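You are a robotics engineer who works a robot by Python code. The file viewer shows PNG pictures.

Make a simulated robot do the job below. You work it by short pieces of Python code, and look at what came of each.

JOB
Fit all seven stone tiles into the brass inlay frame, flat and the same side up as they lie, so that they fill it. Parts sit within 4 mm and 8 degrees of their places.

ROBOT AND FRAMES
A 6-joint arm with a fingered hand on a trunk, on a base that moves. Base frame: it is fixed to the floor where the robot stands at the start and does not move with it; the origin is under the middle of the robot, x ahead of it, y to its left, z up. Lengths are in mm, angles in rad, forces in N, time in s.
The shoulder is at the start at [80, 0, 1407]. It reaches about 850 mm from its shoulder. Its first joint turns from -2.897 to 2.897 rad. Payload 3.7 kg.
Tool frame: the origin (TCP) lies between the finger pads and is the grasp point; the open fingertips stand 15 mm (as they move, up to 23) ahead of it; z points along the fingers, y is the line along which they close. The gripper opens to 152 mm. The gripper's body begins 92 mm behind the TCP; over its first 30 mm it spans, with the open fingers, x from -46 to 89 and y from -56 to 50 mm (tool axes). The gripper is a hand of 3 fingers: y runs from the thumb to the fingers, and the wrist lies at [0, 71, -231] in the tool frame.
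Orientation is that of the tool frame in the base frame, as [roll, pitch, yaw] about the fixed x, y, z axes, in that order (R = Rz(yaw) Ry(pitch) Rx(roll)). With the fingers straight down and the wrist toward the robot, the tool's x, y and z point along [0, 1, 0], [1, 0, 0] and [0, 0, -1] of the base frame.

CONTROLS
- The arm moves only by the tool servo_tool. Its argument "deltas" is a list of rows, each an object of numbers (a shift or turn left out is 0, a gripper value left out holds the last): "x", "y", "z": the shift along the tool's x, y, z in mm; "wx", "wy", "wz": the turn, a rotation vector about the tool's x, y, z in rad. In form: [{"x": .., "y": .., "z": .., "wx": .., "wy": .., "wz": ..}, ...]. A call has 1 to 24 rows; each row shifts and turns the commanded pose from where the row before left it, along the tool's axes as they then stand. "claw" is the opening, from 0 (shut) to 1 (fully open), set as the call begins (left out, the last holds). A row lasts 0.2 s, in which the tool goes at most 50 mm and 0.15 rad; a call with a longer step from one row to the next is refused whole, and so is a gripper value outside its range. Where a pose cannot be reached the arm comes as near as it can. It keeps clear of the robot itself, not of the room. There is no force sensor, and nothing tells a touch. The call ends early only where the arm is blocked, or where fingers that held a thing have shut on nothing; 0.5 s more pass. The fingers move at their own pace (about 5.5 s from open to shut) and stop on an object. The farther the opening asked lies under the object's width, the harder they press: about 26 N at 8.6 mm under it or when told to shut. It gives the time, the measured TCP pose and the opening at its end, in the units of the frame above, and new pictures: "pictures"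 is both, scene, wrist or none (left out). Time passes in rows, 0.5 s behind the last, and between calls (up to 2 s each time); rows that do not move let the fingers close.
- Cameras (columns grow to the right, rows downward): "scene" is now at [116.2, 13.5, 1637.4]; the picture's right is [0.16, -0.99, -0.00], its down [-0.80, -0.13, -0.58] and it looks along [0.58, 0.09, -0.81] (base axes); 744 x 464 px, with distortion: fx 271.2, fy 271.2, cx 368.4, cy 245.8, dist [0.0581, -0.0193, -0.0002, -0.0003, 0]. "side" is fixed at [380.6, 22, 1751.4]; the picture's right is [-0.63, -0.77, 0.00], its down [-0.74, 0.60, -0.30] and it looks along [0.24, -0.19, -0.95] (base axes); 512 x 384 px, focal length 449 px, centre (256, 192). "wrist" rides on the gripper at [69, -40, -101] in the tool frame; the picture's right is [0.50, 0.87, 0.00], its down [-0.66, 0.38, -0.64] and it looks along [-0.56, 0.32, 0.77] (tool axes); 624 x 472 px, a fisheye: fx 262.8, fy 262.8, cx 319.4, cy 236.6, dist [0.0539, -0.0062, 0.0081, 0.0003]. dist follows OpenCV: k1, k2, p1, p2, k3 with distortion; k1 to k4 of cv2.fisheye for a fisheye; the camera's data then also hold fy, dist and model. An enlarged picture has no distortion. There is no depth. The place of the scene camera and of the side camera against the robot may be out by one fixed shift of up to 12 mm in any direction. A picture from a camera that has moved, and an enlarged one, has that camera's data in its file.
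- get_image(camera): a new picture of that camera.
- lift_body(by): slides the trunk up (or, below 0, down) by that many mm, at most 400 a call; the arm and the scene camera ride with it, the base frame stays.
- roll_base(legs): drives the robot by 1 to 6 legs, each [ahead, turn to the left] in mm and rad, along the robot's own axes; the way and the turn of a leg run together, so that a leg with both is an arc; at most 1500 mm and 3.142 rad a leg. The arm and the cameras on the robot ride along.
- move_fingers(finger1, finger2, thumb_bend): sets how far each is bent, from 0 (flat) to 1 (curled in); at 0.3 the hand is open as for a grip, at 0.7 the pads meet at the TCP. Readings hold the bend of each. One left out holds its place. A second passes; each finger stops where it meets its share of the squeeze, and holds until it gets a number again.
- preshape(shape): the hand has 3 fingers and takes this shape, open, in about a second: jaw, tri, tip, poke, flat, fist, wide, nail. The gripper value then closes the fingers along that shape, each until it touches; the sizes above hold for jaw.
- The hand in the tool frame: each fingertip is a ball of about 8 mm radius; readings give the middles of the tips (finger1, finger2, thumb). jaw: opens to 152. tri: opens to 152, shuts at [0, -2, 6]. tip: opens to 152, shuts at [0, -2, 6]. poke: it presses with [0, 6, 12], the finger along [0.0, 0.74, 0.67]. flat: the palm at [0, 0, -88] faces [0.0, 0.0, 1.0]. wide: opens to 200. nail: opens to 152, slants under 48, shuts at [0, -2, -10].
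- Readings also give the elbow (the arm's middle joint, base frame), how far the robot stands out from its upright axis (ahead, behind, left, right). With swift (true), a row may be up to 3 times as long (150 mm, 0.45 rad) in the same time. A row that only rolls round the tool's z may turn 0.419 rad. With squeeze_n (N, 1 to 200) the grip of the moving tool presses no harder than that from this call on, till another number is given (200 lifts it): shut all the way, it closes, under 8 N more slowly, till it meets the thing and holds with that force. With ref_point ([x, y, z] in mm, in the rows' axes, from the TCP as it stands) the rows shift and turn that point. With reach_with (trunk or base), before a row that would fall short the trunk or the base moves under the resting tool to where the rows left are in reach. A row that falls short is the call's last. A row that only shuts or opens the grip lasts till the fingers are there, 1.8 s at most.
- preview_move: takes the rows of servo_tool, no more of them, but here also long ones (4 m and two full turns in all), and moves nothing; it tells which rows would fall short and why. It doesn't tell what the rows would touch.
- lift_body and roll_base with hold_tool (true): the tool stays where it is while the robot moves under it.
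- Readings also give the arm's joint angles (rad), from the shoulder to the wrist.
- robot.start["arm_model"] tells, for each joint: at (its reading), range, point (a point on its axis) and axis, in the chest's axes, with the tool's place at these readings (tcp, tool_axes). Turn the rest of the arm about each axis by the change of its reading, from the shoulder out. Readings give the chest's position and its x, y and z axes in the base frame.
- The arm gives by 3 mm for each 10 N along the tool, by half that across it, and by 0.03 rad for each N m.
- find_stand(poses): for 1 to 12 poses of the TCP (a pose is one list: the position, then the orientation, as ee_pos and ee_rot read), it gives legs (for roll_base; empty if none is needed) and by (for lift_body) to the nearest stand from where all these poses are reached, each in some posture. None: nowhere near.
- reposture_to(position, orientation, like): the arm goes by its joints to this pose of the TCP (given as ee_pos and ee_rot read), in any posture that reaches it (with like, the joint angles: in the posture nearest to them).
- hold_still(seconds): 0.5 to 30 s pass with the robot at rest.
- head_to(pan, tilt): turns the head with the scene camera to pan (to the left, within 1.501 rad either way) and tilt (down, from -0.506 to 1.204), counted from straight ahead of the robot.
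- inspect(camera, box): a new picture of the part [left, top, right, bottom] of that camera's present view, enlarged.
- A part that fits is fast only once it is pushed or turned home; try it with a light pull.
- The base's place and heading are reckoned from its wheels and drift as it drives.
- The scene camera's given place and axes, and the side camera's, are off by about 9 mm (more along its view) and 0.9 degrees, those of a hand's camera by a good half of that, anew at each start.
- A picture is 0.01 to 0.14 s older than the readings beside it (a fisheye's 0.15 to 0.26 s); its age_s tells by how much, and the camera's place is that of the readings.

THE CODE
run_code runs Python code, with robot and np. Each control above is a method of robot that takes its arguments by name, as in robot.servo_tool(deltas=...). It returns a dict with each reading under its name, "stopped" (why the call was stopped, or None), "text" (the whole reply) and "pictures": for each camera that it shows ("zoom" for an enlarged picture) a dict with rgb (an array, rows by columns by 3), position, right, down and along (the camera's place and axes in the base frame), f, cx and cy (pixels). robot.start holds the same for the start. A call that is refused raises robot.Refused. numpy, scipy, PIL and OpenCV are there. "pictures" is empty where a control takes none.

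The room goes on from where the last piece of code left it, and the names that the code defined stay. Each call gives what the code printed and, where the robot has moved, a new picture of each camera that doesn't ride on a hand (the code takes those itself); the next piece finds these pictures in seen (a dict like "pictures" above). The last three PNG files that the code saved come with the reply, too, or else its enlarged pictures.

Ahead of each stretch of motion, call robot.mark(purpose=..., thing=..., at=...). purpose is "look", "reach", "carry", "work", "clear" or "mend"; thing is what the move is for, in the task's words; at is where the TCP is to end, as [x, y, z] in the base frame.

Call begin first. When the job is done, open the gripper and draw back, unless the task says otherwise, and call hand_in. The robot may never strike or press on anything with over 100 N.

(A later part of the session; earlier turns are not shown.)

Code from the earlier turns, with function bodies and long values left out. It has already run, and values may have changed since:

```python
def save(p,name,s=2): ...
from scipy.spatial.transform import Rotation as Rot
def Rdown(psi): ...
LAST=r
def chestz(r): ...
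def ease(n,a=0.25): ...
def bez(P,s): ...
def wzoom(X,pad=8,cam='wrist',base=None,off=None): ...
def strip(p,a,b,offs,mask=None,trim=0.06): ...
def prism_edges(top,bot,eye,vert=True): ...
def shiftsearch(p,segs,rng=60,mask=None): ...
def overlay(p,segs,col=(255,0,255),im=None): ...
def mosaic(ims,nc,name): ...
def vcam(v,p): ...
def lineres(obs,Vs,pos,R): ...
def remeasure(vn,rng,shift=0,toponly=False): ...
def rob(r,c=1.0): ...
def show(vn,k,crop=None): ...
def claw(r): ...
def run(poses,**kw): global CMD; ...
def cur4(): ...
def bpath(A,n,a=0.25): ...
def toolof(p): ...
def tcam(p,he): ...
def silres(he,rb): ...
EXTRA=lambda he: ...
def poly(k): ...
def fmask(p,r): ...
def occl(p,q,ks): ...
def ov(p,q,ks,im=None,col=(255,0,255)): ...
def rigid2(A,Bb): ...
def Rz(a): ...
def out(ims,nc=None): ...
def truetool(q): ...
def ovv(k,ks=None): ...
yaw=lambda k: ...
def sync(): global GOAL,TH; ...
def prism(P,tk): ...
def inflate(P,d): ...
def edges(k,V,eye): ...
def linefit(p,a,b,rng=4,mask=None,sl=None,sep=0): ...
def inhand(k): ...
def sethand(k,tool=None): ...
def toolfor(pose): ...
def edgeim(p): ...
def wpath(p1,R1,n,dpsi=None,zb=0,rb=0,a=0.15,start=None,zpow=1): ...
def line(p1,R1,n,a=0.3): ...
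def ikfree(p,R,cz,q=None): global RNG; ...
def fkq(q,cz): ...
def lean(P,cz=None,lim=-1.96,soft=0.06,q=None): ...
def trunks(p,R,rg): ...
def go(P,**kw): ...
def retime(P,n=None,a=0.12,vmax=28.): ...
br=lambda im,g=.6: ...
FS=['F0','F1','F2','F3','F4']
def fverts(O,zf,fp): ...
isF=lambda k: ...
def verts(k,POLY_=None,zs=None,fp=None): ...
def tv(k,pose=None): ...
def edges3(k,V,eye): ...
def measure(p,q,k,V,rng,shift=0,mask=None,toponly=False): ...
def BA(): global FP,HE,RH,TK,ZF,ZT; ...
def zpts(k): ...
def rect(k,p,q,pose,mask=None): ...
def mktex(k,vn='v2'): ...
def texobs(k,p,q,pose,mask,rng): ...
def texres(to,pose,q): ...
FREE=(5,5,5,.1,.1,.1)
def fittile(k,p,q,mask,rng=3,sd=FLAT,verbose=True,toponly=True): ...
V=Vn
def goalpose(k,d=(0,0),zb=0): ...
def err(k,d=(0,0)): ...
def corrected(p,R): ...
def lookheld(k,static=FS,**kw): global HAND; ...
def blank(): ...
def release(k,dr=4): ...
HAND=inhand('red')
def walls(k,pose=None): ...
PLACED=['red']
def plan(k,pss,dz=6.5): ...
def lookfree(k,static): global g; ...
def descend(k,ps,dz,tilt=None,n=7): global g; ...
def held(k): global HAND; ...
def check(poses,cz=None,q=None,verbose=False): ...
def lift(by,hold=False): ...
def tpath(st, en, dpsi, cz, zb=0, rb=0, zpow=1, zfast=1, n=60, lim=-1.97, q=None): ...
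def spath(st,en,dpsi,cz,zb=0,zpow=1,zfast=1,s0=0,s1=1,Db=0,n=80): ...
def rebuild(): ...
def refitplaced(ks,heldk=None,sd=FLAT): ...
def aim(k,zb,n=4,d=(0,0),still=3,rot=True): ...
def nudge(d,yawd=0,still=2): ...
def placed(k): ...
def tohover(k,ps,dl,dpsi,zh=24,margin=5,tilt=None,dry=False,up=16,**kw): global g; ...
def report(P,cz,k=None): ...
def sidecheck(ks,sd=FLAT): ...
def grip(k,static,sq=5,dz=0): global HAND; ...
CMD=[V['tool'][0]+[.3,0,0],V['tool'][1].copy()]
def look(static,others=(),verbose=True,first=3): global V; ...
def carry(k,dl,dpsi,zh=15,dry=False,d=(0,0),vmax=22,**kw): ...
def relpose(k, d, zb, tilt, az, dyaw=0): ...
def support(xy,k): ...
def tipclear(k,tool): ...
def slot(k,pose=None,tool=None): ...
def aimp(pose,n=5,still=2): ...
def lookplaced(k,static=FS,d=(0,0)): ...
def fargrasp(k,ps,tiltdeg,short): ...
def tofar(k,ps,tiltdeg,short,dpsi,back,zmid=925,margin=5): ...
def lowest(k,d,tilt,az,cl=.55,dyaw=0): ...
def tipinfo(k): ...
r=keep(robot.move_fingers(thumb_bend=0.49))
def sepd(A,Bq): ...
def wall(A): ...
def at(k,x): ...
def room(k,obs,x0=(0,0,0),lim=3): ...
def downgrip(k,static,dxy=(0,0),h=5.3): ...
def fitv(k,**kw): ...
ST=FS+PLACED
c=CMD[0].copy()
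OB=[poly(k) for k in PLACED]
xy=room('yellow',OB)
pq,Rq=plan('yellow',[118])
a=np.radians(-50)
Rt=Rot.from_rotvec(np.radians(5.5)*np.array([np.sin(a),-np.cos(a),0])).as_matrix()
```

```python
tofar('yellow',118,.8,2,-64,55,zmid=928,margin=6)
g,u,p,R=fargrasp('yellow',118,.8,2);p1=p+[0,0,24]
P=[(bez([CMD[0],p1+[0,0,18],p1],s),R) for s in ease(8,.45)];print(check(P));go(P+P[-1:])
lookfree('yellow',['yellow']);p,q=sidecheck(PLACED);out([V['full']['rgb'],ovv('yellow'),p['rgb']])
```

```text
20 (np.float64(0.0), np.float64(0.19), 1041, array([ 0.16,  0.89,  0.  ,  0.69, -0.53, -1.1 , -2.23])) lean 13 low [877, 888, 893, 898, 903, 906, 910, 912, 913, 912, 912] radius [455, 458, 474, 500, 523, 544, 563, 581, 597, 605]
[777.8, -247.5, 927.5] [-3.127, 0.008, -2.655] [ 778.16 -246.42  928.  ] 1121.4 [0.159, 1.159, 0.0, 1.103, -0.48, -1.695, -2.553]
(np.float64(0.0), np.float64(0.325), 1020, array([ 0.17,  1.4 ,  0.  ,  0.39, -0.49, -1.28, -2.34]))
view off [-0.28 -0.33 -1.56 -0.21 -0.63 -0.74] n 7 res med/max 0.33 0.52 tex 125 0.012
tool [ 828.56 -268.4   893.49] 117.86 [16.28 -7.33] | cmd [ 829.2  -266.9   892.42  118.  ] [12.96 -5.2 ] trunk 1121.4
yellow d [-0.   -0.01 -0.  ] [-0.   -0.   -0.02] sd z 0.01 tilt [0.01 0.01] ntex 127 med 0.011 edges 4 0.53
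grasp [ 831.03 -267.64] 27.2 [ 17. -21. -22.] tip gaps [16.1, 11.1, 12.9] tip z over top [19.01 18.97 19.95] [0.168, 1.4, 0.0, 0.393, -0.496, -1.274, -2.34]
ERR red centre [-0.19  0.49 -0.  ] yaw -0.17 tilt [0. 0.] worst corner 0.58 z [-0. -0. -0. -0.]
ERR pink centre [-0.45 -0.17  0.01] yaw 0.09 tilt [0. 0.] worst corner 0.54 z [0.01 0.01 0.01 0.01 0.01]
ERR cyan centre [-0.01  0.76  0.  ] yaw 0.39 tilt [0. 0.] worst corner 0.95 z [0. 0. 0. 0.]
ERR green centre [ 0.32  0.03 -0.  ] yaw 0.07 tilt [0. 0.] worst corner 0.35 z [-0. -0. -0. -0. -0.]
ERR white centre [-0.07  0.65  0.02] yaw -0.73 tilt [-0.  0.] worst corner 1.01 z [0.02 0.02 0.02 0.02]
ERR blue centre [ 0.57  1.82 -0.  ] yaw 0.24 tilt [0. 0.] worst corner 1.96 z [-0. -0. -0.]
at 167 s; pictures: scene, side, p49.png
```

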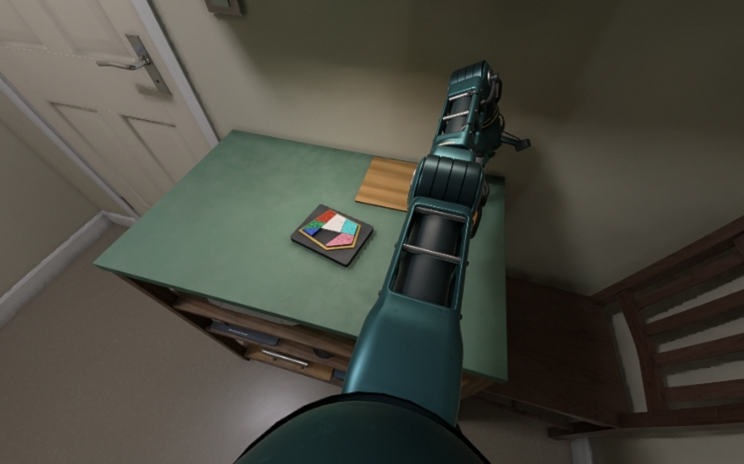

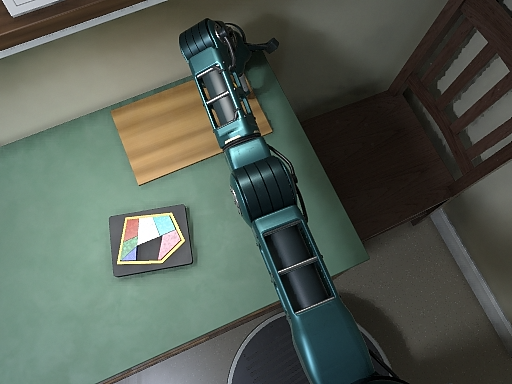

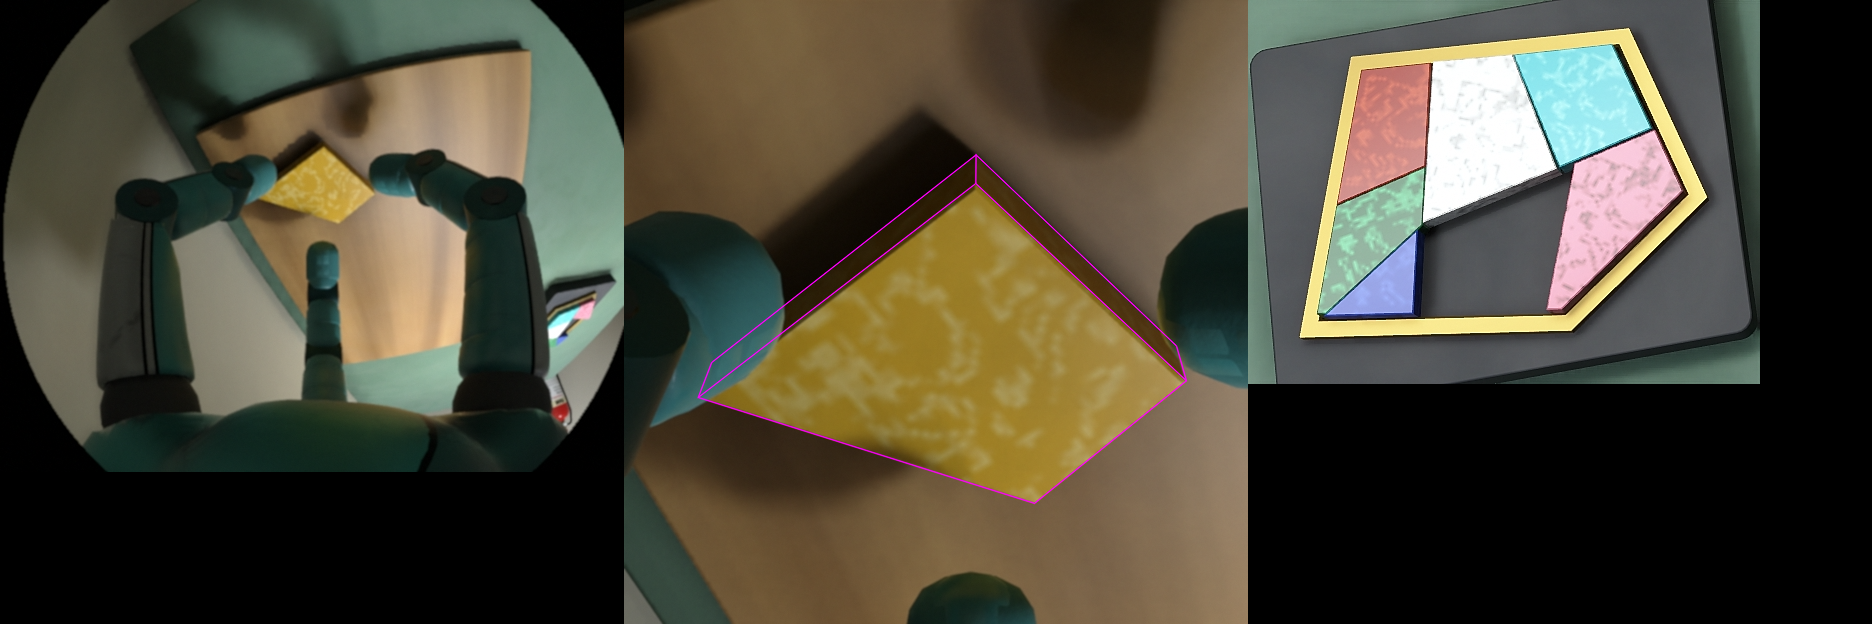

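```python
downgrip('yellow',[],(.4,1.1),h=5.1)
```

```text
view off [-0.26 -1.59  1.31  0.59 -0.62 -2.54] n 9 res med/max 0.2 0.57 tex 129 0.012
tool [ 829.11 -267.    873.68] 117.88 [14.89 -9.73] | cmd [ 829.6  -265.8   872.52  118.  ] [12.96 -5.2 ] trunk 1121.4
yellow d [-0.01 -0.01  0.  ] [-0.   -0.    0.02] sd z 0.01 tilt [0.01 0.01] ntex 130 med 0.011 edges 4 0.58
grasp [ 831.02 -267.65] 27.2 [ 17. -21. -22.] tip gaps [14.4, 12.4, 11.6] tip z over top [-0.74 -0.94  0.18] [0.164, 1.381, 0.0, 0.365, -0.504, -1.236, -2.314]
[[23.6, 12.7, 6.3], [-22.9, 13.2, 6.1], [-0.1, -23.7, 5.9]] 35.5 170.4
tool [ 828.02 -267.    873.26] 117.83 [11.04 -6.21] | cmd [ 829.6  -265.8   872.52  118.  ] [12.96 -5.2 ] trunk 1121.4
yellow d [-2.92  2.54 -0.22] [-0.29  0.07  3.35] sd z 0.05 tilt [0.07 0.07] ntex 108 med 0.01 edges 4 0.48
in hand [-2.12  2.19  5.05] [-0.58 -0.38]
yellow d [ 0.05 -0.   -0.09] [-0.01 -0.02 -0.  ] sd z 0.05 tilt [0.07 0.07] ntex 108 med 0.01 edges 4 0.67
in hand [-2.17  2.17  5.14] [-0.57 -0.36] [[23.6, 12.7, 6.3], [-22.9, 13.2, 6.1], [-0.1, -23.7, 5.9]]
at 172 s; pictures: scene, side, p50.png
```

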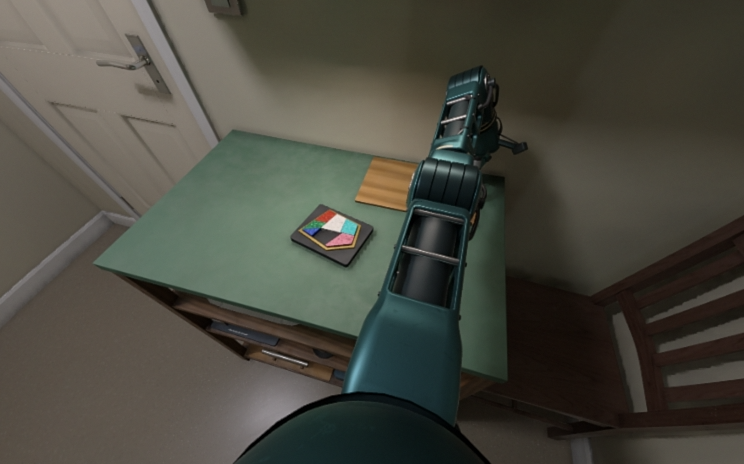

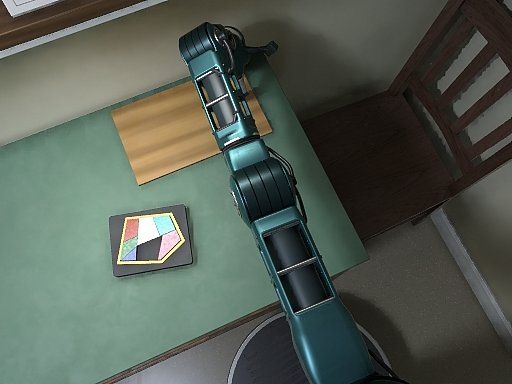

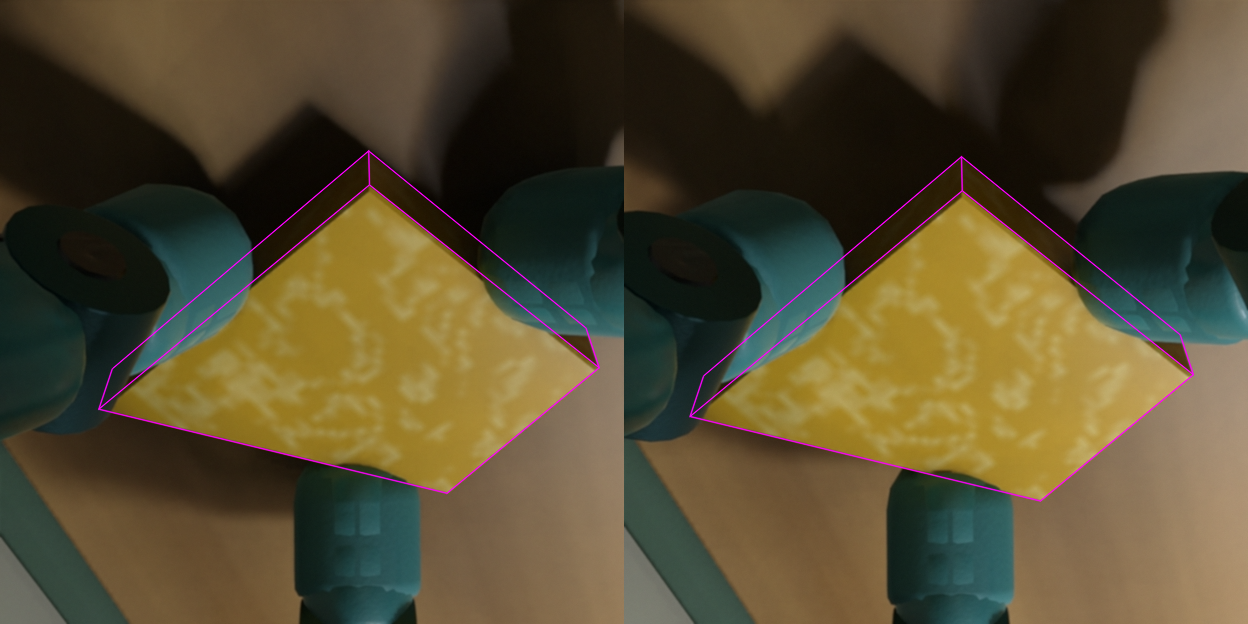

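```python
mid=(np.array([738,-110,912.]),Rdown(np.radians(108)));trunks(*mid,[1121,1300,1472])
P=retime(spath(CMD,mid,-10,chestz(LAST),zfast=2.5),vmax=24);report(P,chestz(LAST),'yellow');go(P)
r=lift(1472-chestz(LAST),True);print(r['ee_pos'],chestz(r));held('yellow');assert HAND[0][2]<6
HP=relpose('yellow',xy[:2],16.5,5.5,-53,xy[2])
P=retime(lean(spath(CMD,toolfor(HP),-45,chestz(LAST),zfast=-2,zb=5),lim=-1.98,soft=.04),vmax=22);report(P,chestz(LAST),'yellow');go(P+P[-1:]*2)
ST=FS+[k for k in PLACED if k!='blue'];lookheld('yellow',static=ST);print(HAND[0],LAST['joint angles']);slot('yellow')
RP=lowest('yellow',xy[:2],5.5,-53,dyaw=xy[2])
out([V['full']['rgb'],ovv('yellow',['yellow','pink','F0'])])
```

```text
1121 [-0.09  1.    1.45 -0.74 -2.03 -2.41] 0.0 elbow z 965
1300 [-0.09  0.71  1.3  -0.65 -1.69 -2.12] 0.0 elbow z 1064
1472 [-0.09  0.75  0.56 -0.72 -1.14 -1.67] 0.0 elbow z 1245
11 (np.float64(5.64), np.float64(0.0), 966, array([-0.1 ,  1.  ,  0.  ,  1.43, -0.73, -2.01, -2.4 ])) lean 1 low [869, 878, 889, 894, 896, 896, 896] radius [658, 640, 607, 572, 541, 530]
Traceback (most recent call last):
  File "code106", line 3, in <module>
    P=retime(spath(CMD,mid,-10,chestz(LAST),zfast=2.5),vmax=24);report(P,chestz(LAST),'yellow');go(P)
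                                                                                                ~~^^^
  File "code36", line 8, in go
    assert c[0]<0.1 and c[1]>0.015 and mx<0.1501,(c,mx)
           ^^^^^^^^^^^^^^^^^^^^^^^^^^^^^^^^^^^^^
AssertionError: ((np.float64(5.64), np.float64(0.0), 966, array([-0.1 ,  1.  ,  0.  ,  1.43, -0.73, -2.01, -2.4 ])), np.float64(0.023245323053130085))
at 172 s; pictures: none, as the robot has not moved
```

```python
mid=(np.array([747,-120,914.]),Rdown(np.radians(113)));trunks(*mid,[1121,1472])
P=retime(spath(CMD,mid,-5,chestz(LAST),zfast=2.5),vmax=24);report(P,chestz(LAST),'yellow');go(P)
r=lift(1472-chestz(LAST),True);print(r['ee_pos'],chestz(r));held('yellow');assert HAND[0][2]<6
HP=relpose('yellow',xy[:2],16.5,5.5,-53,xy[2])
P=retime(lean(spath(CMD,toolfor(HP),-50,chestz(LAST),zfast=-2,zb=5),lim=-1.98,soft=.04),vmax=22);report(P,chestz(LAST),'yellow');go(P+P[-1:]*2)
ST=FS+[k for k in PLACED if k!='blue'];lookheld('yellow',static=ST);print(HAND[0],LAST['joint angles']);slot('yellow')
RP=lowest('yellow',xy[:2],5.5,-53,dyaw=xy[2])
out([V['full']['rgb'],ovv('yellow',['yellow','pink','F0'])])
```

```text
1121 [-0.07  1.01  1.42 -0.67 -1.97 -2.46] 0.0 elbow z 969
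1472 [-0.07  0.77  0.51 -0.72 -1.05 -1.74] 0.0 elbow z 1253
11 (np.float64(0.0), np.float64(0.034), 969, array([-0.07,  1.01,  0.  ,  1.42, -0.67, -1.97, -2.46])) lean 1 low [869, 878, 890, 896, 898, 898, 898] radius [659, 643, 612, 578, 550, 540]
[746.0, -121.0, 914.3] 1472.4
yellow d [-0.12 -0.13 -0.  ] [0.83 0.16 0.02] sd z 0.05 tilt [0.07 0.07] ntex 107 med 0.014 edges 4 1.11
in hand [-2.01  2.09  5.14] [-0.39 -1.19] [[23.6, 12.7, 6.3], [-22.9, 13.2, 6.1], [-0.1, -23.7, 5.9]]
14 (np.float64(0.0), np.float64(0.131), 1219, array([-0.53,  0.64,  0.  ,  0.69, -0.54, -1.88, -0.67])) lean 6 low [898, 900, 900, 898, 893, 885, 880, 879] radius [539, 532, 517, 497, 474, 449, 433]
view off [-0.7  -0.9  -0.87  2.45  2.93 -0.98] n 8 res med/max 0.33 1.36 tex 132 0.024
tool [635.78  75.45 897.2 ] 61.98 [ 51.82 -98.47] | cmd [636.23  76.09 898.04  61.68] [ 53.89 -97.94] trunk 1472.4
yellow d [-0.05  0.06  0.12] [0.37 0.24 0.07] sd z 0.05 tilt [0.06 0.08] ntex 107 med 0.013 edges 4 0.94
ERR yellow centre [-0.5  -1.01 15.76] yaw -0.26 tilt [-2.94  4.05] worst corner 1.18 z [15.93 13.5  14.47 18.7 ]
[-1.95  2.11  5.01] [-0.529, 0.641, 0.0, 0.691, -0.545, -1.88, -0.677]
gaps  e3|white1: [0.7  0.94] e0|blue1: [3.42 3.16] e1|frame0: [0.48 0.28] e2|pink3: [ 0.1  -0.21] 
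 corner z [15.93 13.5  14.47 18.7 ] tip clearance [7.37 5.92 6.15]
gaps  e3|white1: [0.51 0.39] e0|blue1: [2.72 2.27] e1|frame0: [0.81 0.35] e2|pink3: [0.99 0.36] 
 corner z [10.48  7.79  8.77 13.42] tip clearance [1.59 0.55 0.64]
at 184 s; pictures: scene, side, p51.png
```

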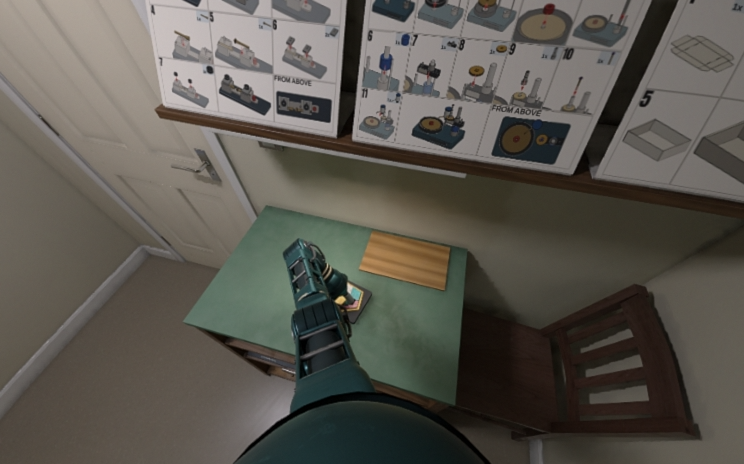

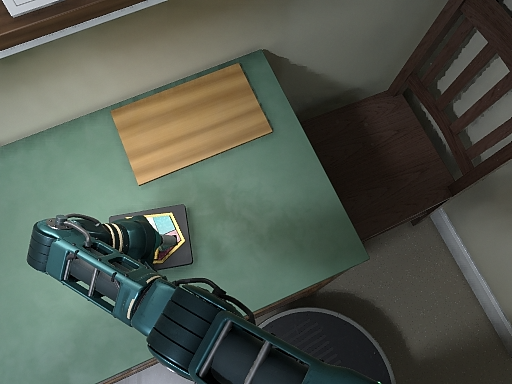

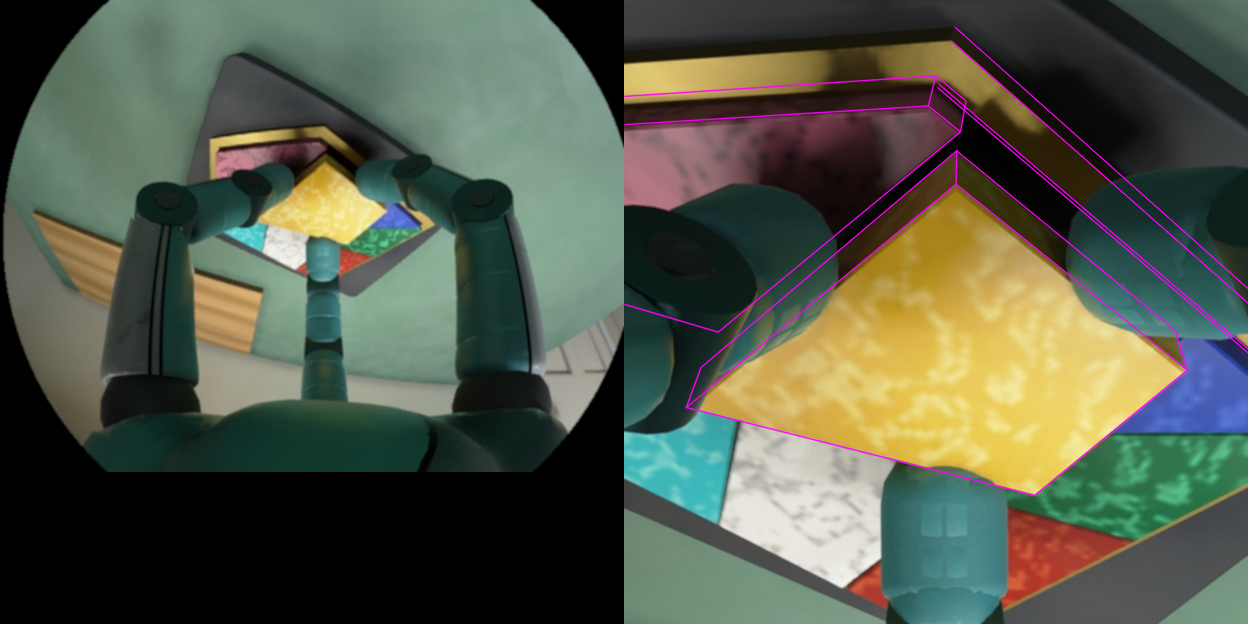

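```python
RP=lowest('yellow',xy[:2]+[.05,.25],6.3,-53,dyaw=xy[2],cl=.6)
aimp(RP,4,3);lookheld('yellow',static=ST);slot('yellow');print(HAND[0],LAST['fingertips'],[round(sepd(tv('yellow')[4:8,:2],poly(o)),2) for o in PLACED]);blank()
```

```text
gaps  e3|white1: [0.57 0.42] e0|blue1: [2.49 2.05] e1|frame0: [0.72 0.25] e2|pink3: [1.2  0.58] 
 corner z [10.36  7.29  8.41 13.74] tip clearance [1.04 0.6  0.62]
view off [-0.41 -0.4   0.64  4.34  2.52 -0.45] n 7 res med/max 0.27 0.93 tex 151 0.03
tool [636.56  76.92 891.38] 61.36 [  66.93 -116.58] | cmd [636.64  77.13 892.31  61.23] [  68.36 -114.91] trunk 1472.4
yellow d [ 0.13 -0.12  0.15] [-0.9  0.3 -0.1] sd z 0.05 tilt [0.06 0.08] ntex 110 med 0.014 edges 4 0.61
ERR yellow centre [ 0.61 -0.14 10.17] yaw -0.8 tilt [-3.52  5.99] worst corner 1.15 z [10.13  6.86  8.6  14.39]
gaps  e3|white1: [ 0.31 -0.07] e0|blue1: [2.14 1.63] e1|frame0: [1.14 0.48] e2|pink3: [1.68 0.92] 
 corner z [10.13  6.86  8.6  14.39] tip clearance [0.92 0.54 0.54]
[-2.14  2.07  4.88] [[23.6, 12.7, 6.3], [-22.9, 13.2, 6.1], [-0.1, -23.7, 5.9]] [np.float64(17.36), np.float64(0.92), np.float64(0.35), np.float64(0.74), np.float64(-0.07), np.float64(1.63)]
at 186 s; pictures: scene, side, z.png
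```

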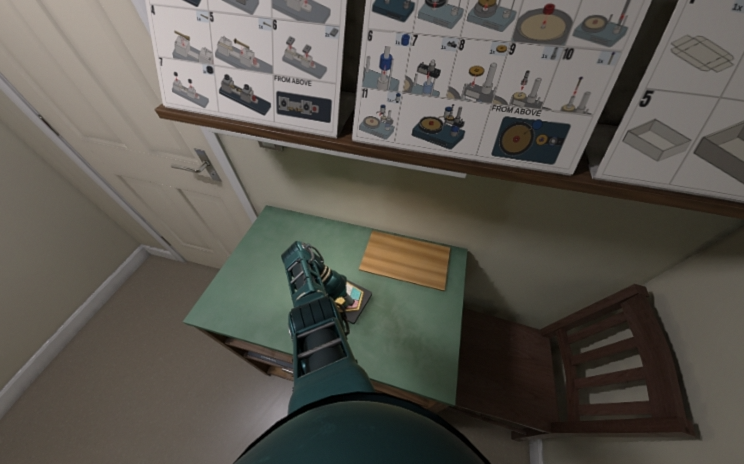

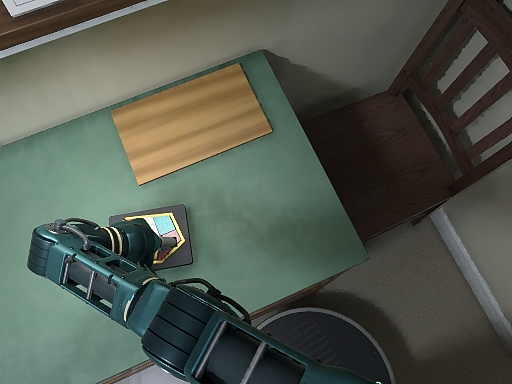

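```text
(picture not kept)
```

```python
release('yellow',3.5);lookplaced('yellow',static=ST,d=(0,-.3));tipinfo('yellow');out([V['full']['rgb'],ovv('yellow',['yellow','F0'])])
```

```text
[[25.2, 14.7, 5.7], [-24.3, 14.6, 6.0], [0.8, -29.1, 5.3]]
view off [-0.47 -0.76  0.62  2.89  2.71 -0.65] n 6 res med/max 0.77 1.47 tex 209 0.025
tool [636.42  76.85 891.46] 61.39 [  68.42 -116.57] | cmd [636.64  77.13 892.31  61.23] [  68.36 -114.91] trunk 1472.4
yellow d [-0.44 -0.1  -0.18] [ 0.    0.16 -0.32] sd z 0.05 tilt [0.06 0.07] ntex 115 med 0.011 edges 4 0.81
ERR yellow centre [-0.47 -0.4  -0.18] yaw -0.32 tilt [ 0.16 -0.  ] worst corner 0.8 z [-0.24 -0.18 -0.11 -0.21]
gaps  e3|white1: [0.72 1.01] e0|blue1: [2.94 2.62] e1|frame0: [ 0.11 -0.08] e2|pink3: [0.57 0.18] 
 corner z [-0.24 -0.18 -0.11 -0.21] tip clearance [1.37 0.79 0.99]
[0.59, 0.59, 0.59]
tips [[621.8, 100.9, 881.9], [665.1, 77.5, 887.3], [622.2, 51.1, 888.2]] dist [9.1, 7.2, 10.3] over top [ 5.32 10.76 11.61]
at 187 s; pictures: scene, side, p52.png
```

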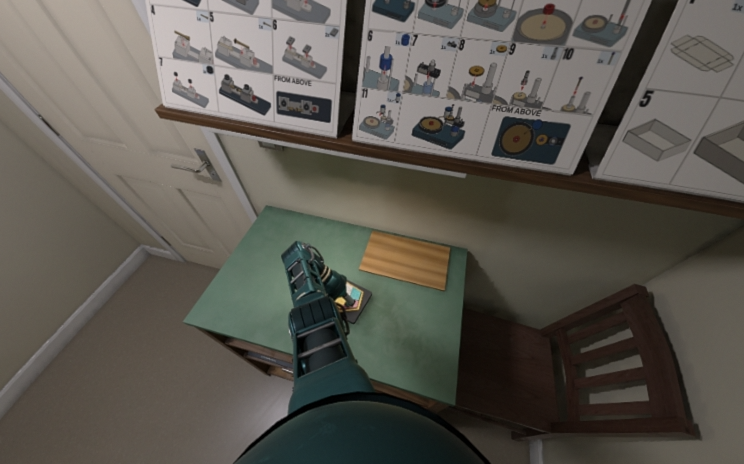

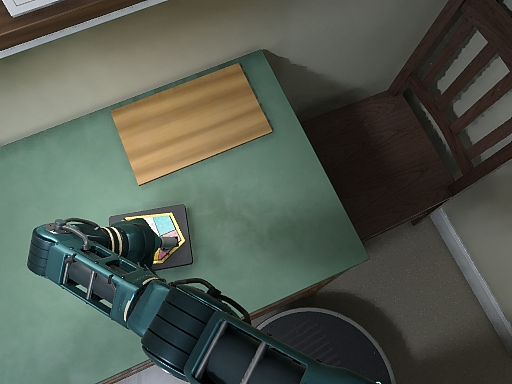

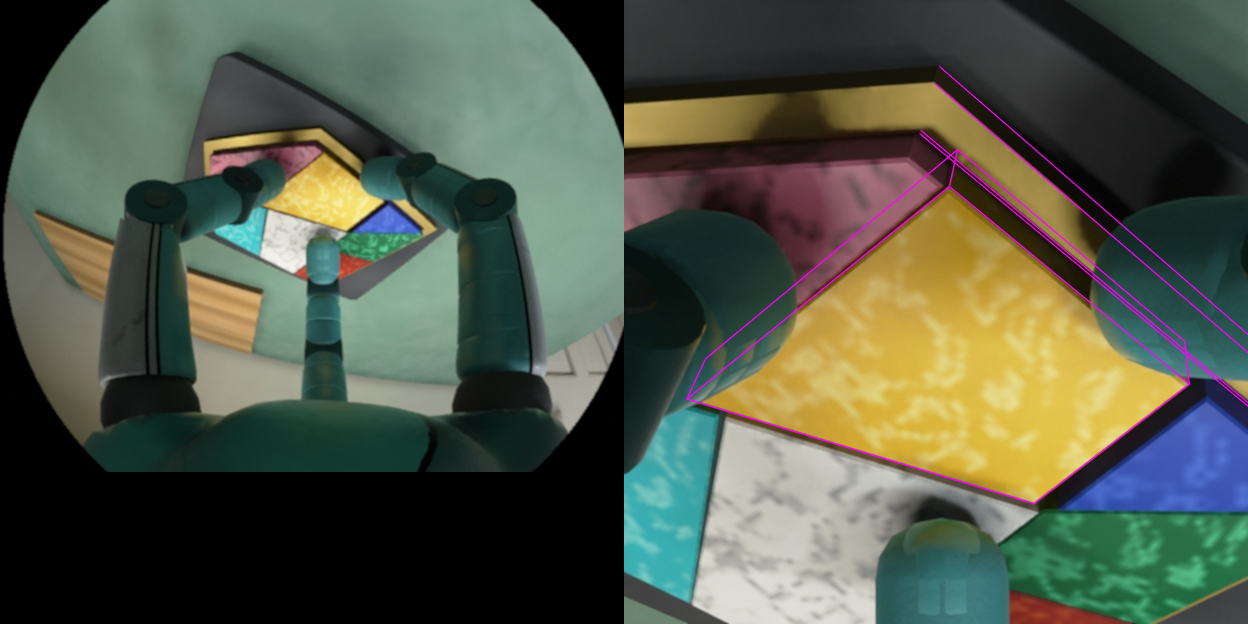

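```python
placed('yellow');en=(np.array([640,-110,1005.]),Rdown(np.radians(80)));c0=list(CMD)
U=[(CMD[0]+[0,0,20*f],CMD[1]) for f in(.35,1)];CMD[0]=CMD[0]+[0,0,20]
try:P=U+retime(lean(spath(CMD,en,19,chestz(LAST),zfast=1.6),lim=-1.98,soft=.04),vmax=16)
finally:CMD[:]=c0
report(P,chestz(LAST));robot.mark(purpose='clear',thing='brass inlay frame',at=P[-1][0].round(1).tolist())
r=go(P+P[-1:]*2,claw=1.0);print(r['finger_gap'],r['ee_pos'])
look(FS)
refitplaced(PLACED,sd=FREE)
p,q=sidecheck(PLACED)
out([p['rgb'],wzoom(tv('frame'),8)['rgb']]);save(wzoom(tv('frame'),14,cam='scene'),'fin.png',1)
```

```text
19 (np.float64(0.0), np.float64(0.033), 1180, array([-0.09,  0.45,  0.  ,  1.47, -0.74, -1.92, -1.7 ])) lean 8 low [880, 894, 906, 925, 942, 958, 971, 982, 989, 989, 989] radius [432, 433, 438, 445, 450, 450, 447, 443, 436, 433]
150.6 [639.3, -109.9, 1003.3]
view off [ 1.25 -0.26  0.39 -0.35  4.03  2.21] n 6 res med/max 0.27 0.76 tex 0 0
tool [ 638.92 -110.85 1004.28] 79.8 [5.92 3.82] | cmd [ 640. -110. 1005.   80.] [-0.  0.] trunk 1472.4
red d [-0.17 -0.09  0.84] [ 0.15 -0.04 -0.04] sd z 0.15 tilt [0.08 0.08] ntex 73 med 0.005 edges 4 2.07
ERR red centre [-0.08  0.4   0.84] yaw -0.17 tilt [-0.04 -0.15] worst corner 0.47 z [0.78 0.84 0.9  0.82]
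pink d [-0.21 -0.28  0.94] [ 0.07 -0.02 -0.03] sd z 0.16 tilt [0.07 0.08] ntex 98 med 0.003 edges 5 0.6
ERR pink centre [-0.53 -0.61  0.94] yaw 0.08 tilt [-0.02 -0.07] worst corner 0.86 z [0.97 0.91 0.91 0.95 0.98]
cyan d [-0.19 -0.09  0.69] [ 0.11  0.01 -0.03] sd z 0.14 tilt [0.08 0.07] ntex 90 med 0.004 edges 4 1.12
ERR cyan centre [-0.01  0.53  0.69] yaw 0.4 tilt [ 0.01 -0.11] worst corner 0.73 z [0.7  0.73 0.67 0.65]
green d [-0.27 -0.39  1.19] [ 0.06 -0.02 -0.22] sd z 0.38 tilt [0.13 0.15] ntex 39 med 0.004 edges 4 0.83
ERR green centre [ 0.26 -0.4   1.19] yaw 0.04 tilt [-0.02 -0.06] worst corner 0.49 z [1.22 1.17 1.17 1.2  1.22]
white d [-0.31 -0.41  1.11] [ 0.08 -0.04 -0.08] sd z 0.08 tilt [0.04 0.04] ntex 138 med 0.004 edges 3 1.15
ERR white centre [-0.15  0.17  1.13] yaw -0.77 tilt [-0.04 -0.08] worst corner 0.61 z [1.15 1.16 1.09 1.1 ]
blue d [-0.38 -0.21  1.28] [ 0.12  0.02 -0.13] sd z 0.73 tilt [0.22 0.29] ntex 18 med 0.007 edges 3 0.61
ERR blue centre [0.43 1.24 1.28] yaw 0.17 tilt [ 0.02 -0.12] worst corner 1.35 z [1.33 1.28 1.24]
yellow d [-0.27  0.29  0.58] [ 0.13 -0.01 -0.05] sd z 0.12 tilt [0.05 0.05] ntex 124 med 0.006 edges 4 2.26
ERR yellow centre [-0.71 -0.09  0.58] yaw -0.37 tilt [-0.01 -0.13] worst corner 0.95 z [0.62 0.65 0.57 0.5 ]
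ERR red centre [-0.49  0.46  0.84] yaw -0.13 tilt [-0.03 -0.15] worst corner 0.7 z [0.78 0.84 0.9  0.82]
ERR pink centre [-0.7  -0.2   0.94] yaw 0.11 tilt [-0.02 -0.07] worst corner 0.8 z [0.97 0.91 0.91 0.95 0.98]
ERR cyan centre [-0.23  0.78  0.69] yaw 0.41 tilt [ 0.01 -0.11] worst corner 1.01 z [0.7  0.73 0.67 0.65]
ERR green centre [-0.06 -0.08  1.19] yaw 0.11 tilt [-0.02 -0.06] worst corner 0.15 z [1.21 1.17 1.17 1.2  1.22]
ERR white centre [-0.4   0.62  1.13] yaw -0.72 tilt [-0.04 -0.08] worst corner 1.1 z [1.15 1.16 1.09 1.1 ]
ERR blue centre [0.18 1.7  1.28] yaw 0.16 tilt [ 0.02 -0.12] worst corner 1.74 z [1.33 1.28 1.24]
ERR yellow centre [-0.98 -0.23  0.58] yaw -0.37 tilt [-0.01 -0.13] worst corner 1.24 z [0.61 0.65 0.57 0.5 ]
at 191 s; pictures: scene, side, p53.png, fin.png
```

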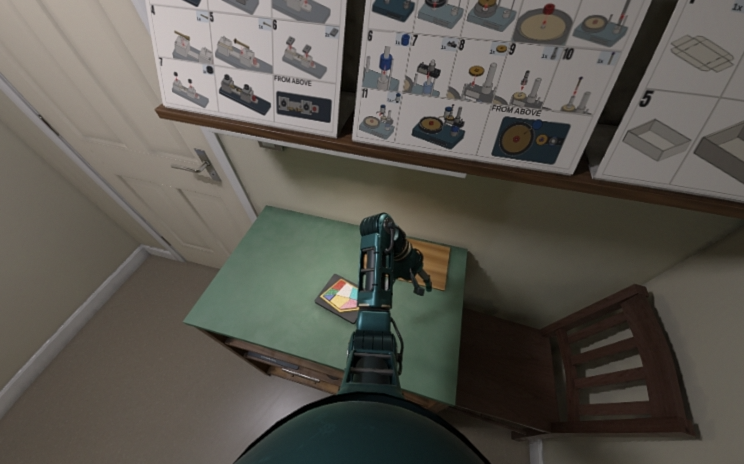

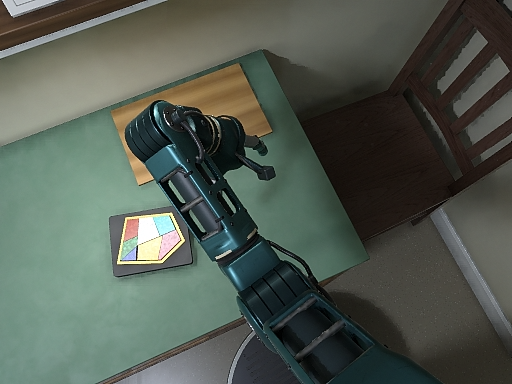

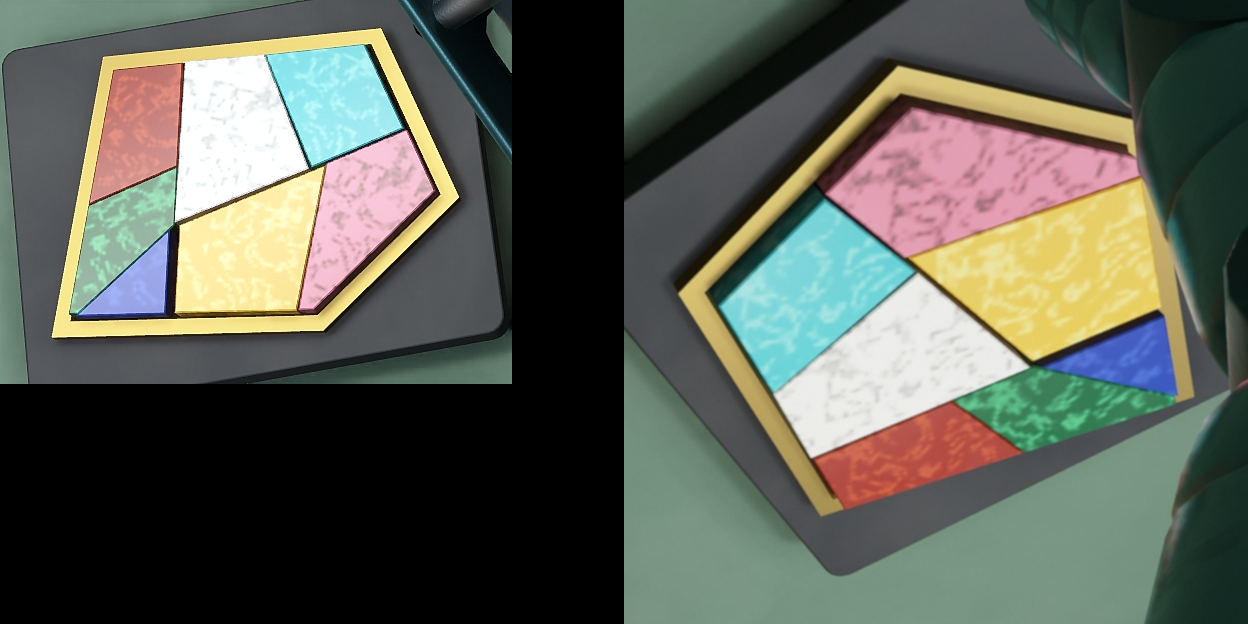

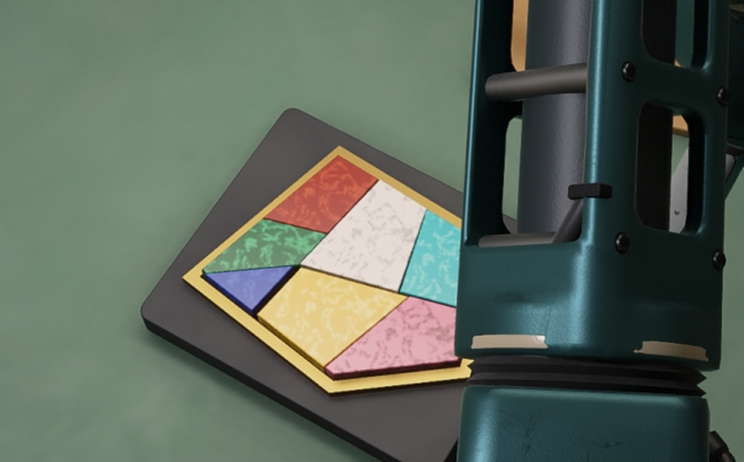

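Request:
hand_in()

```text
Handed in.
```

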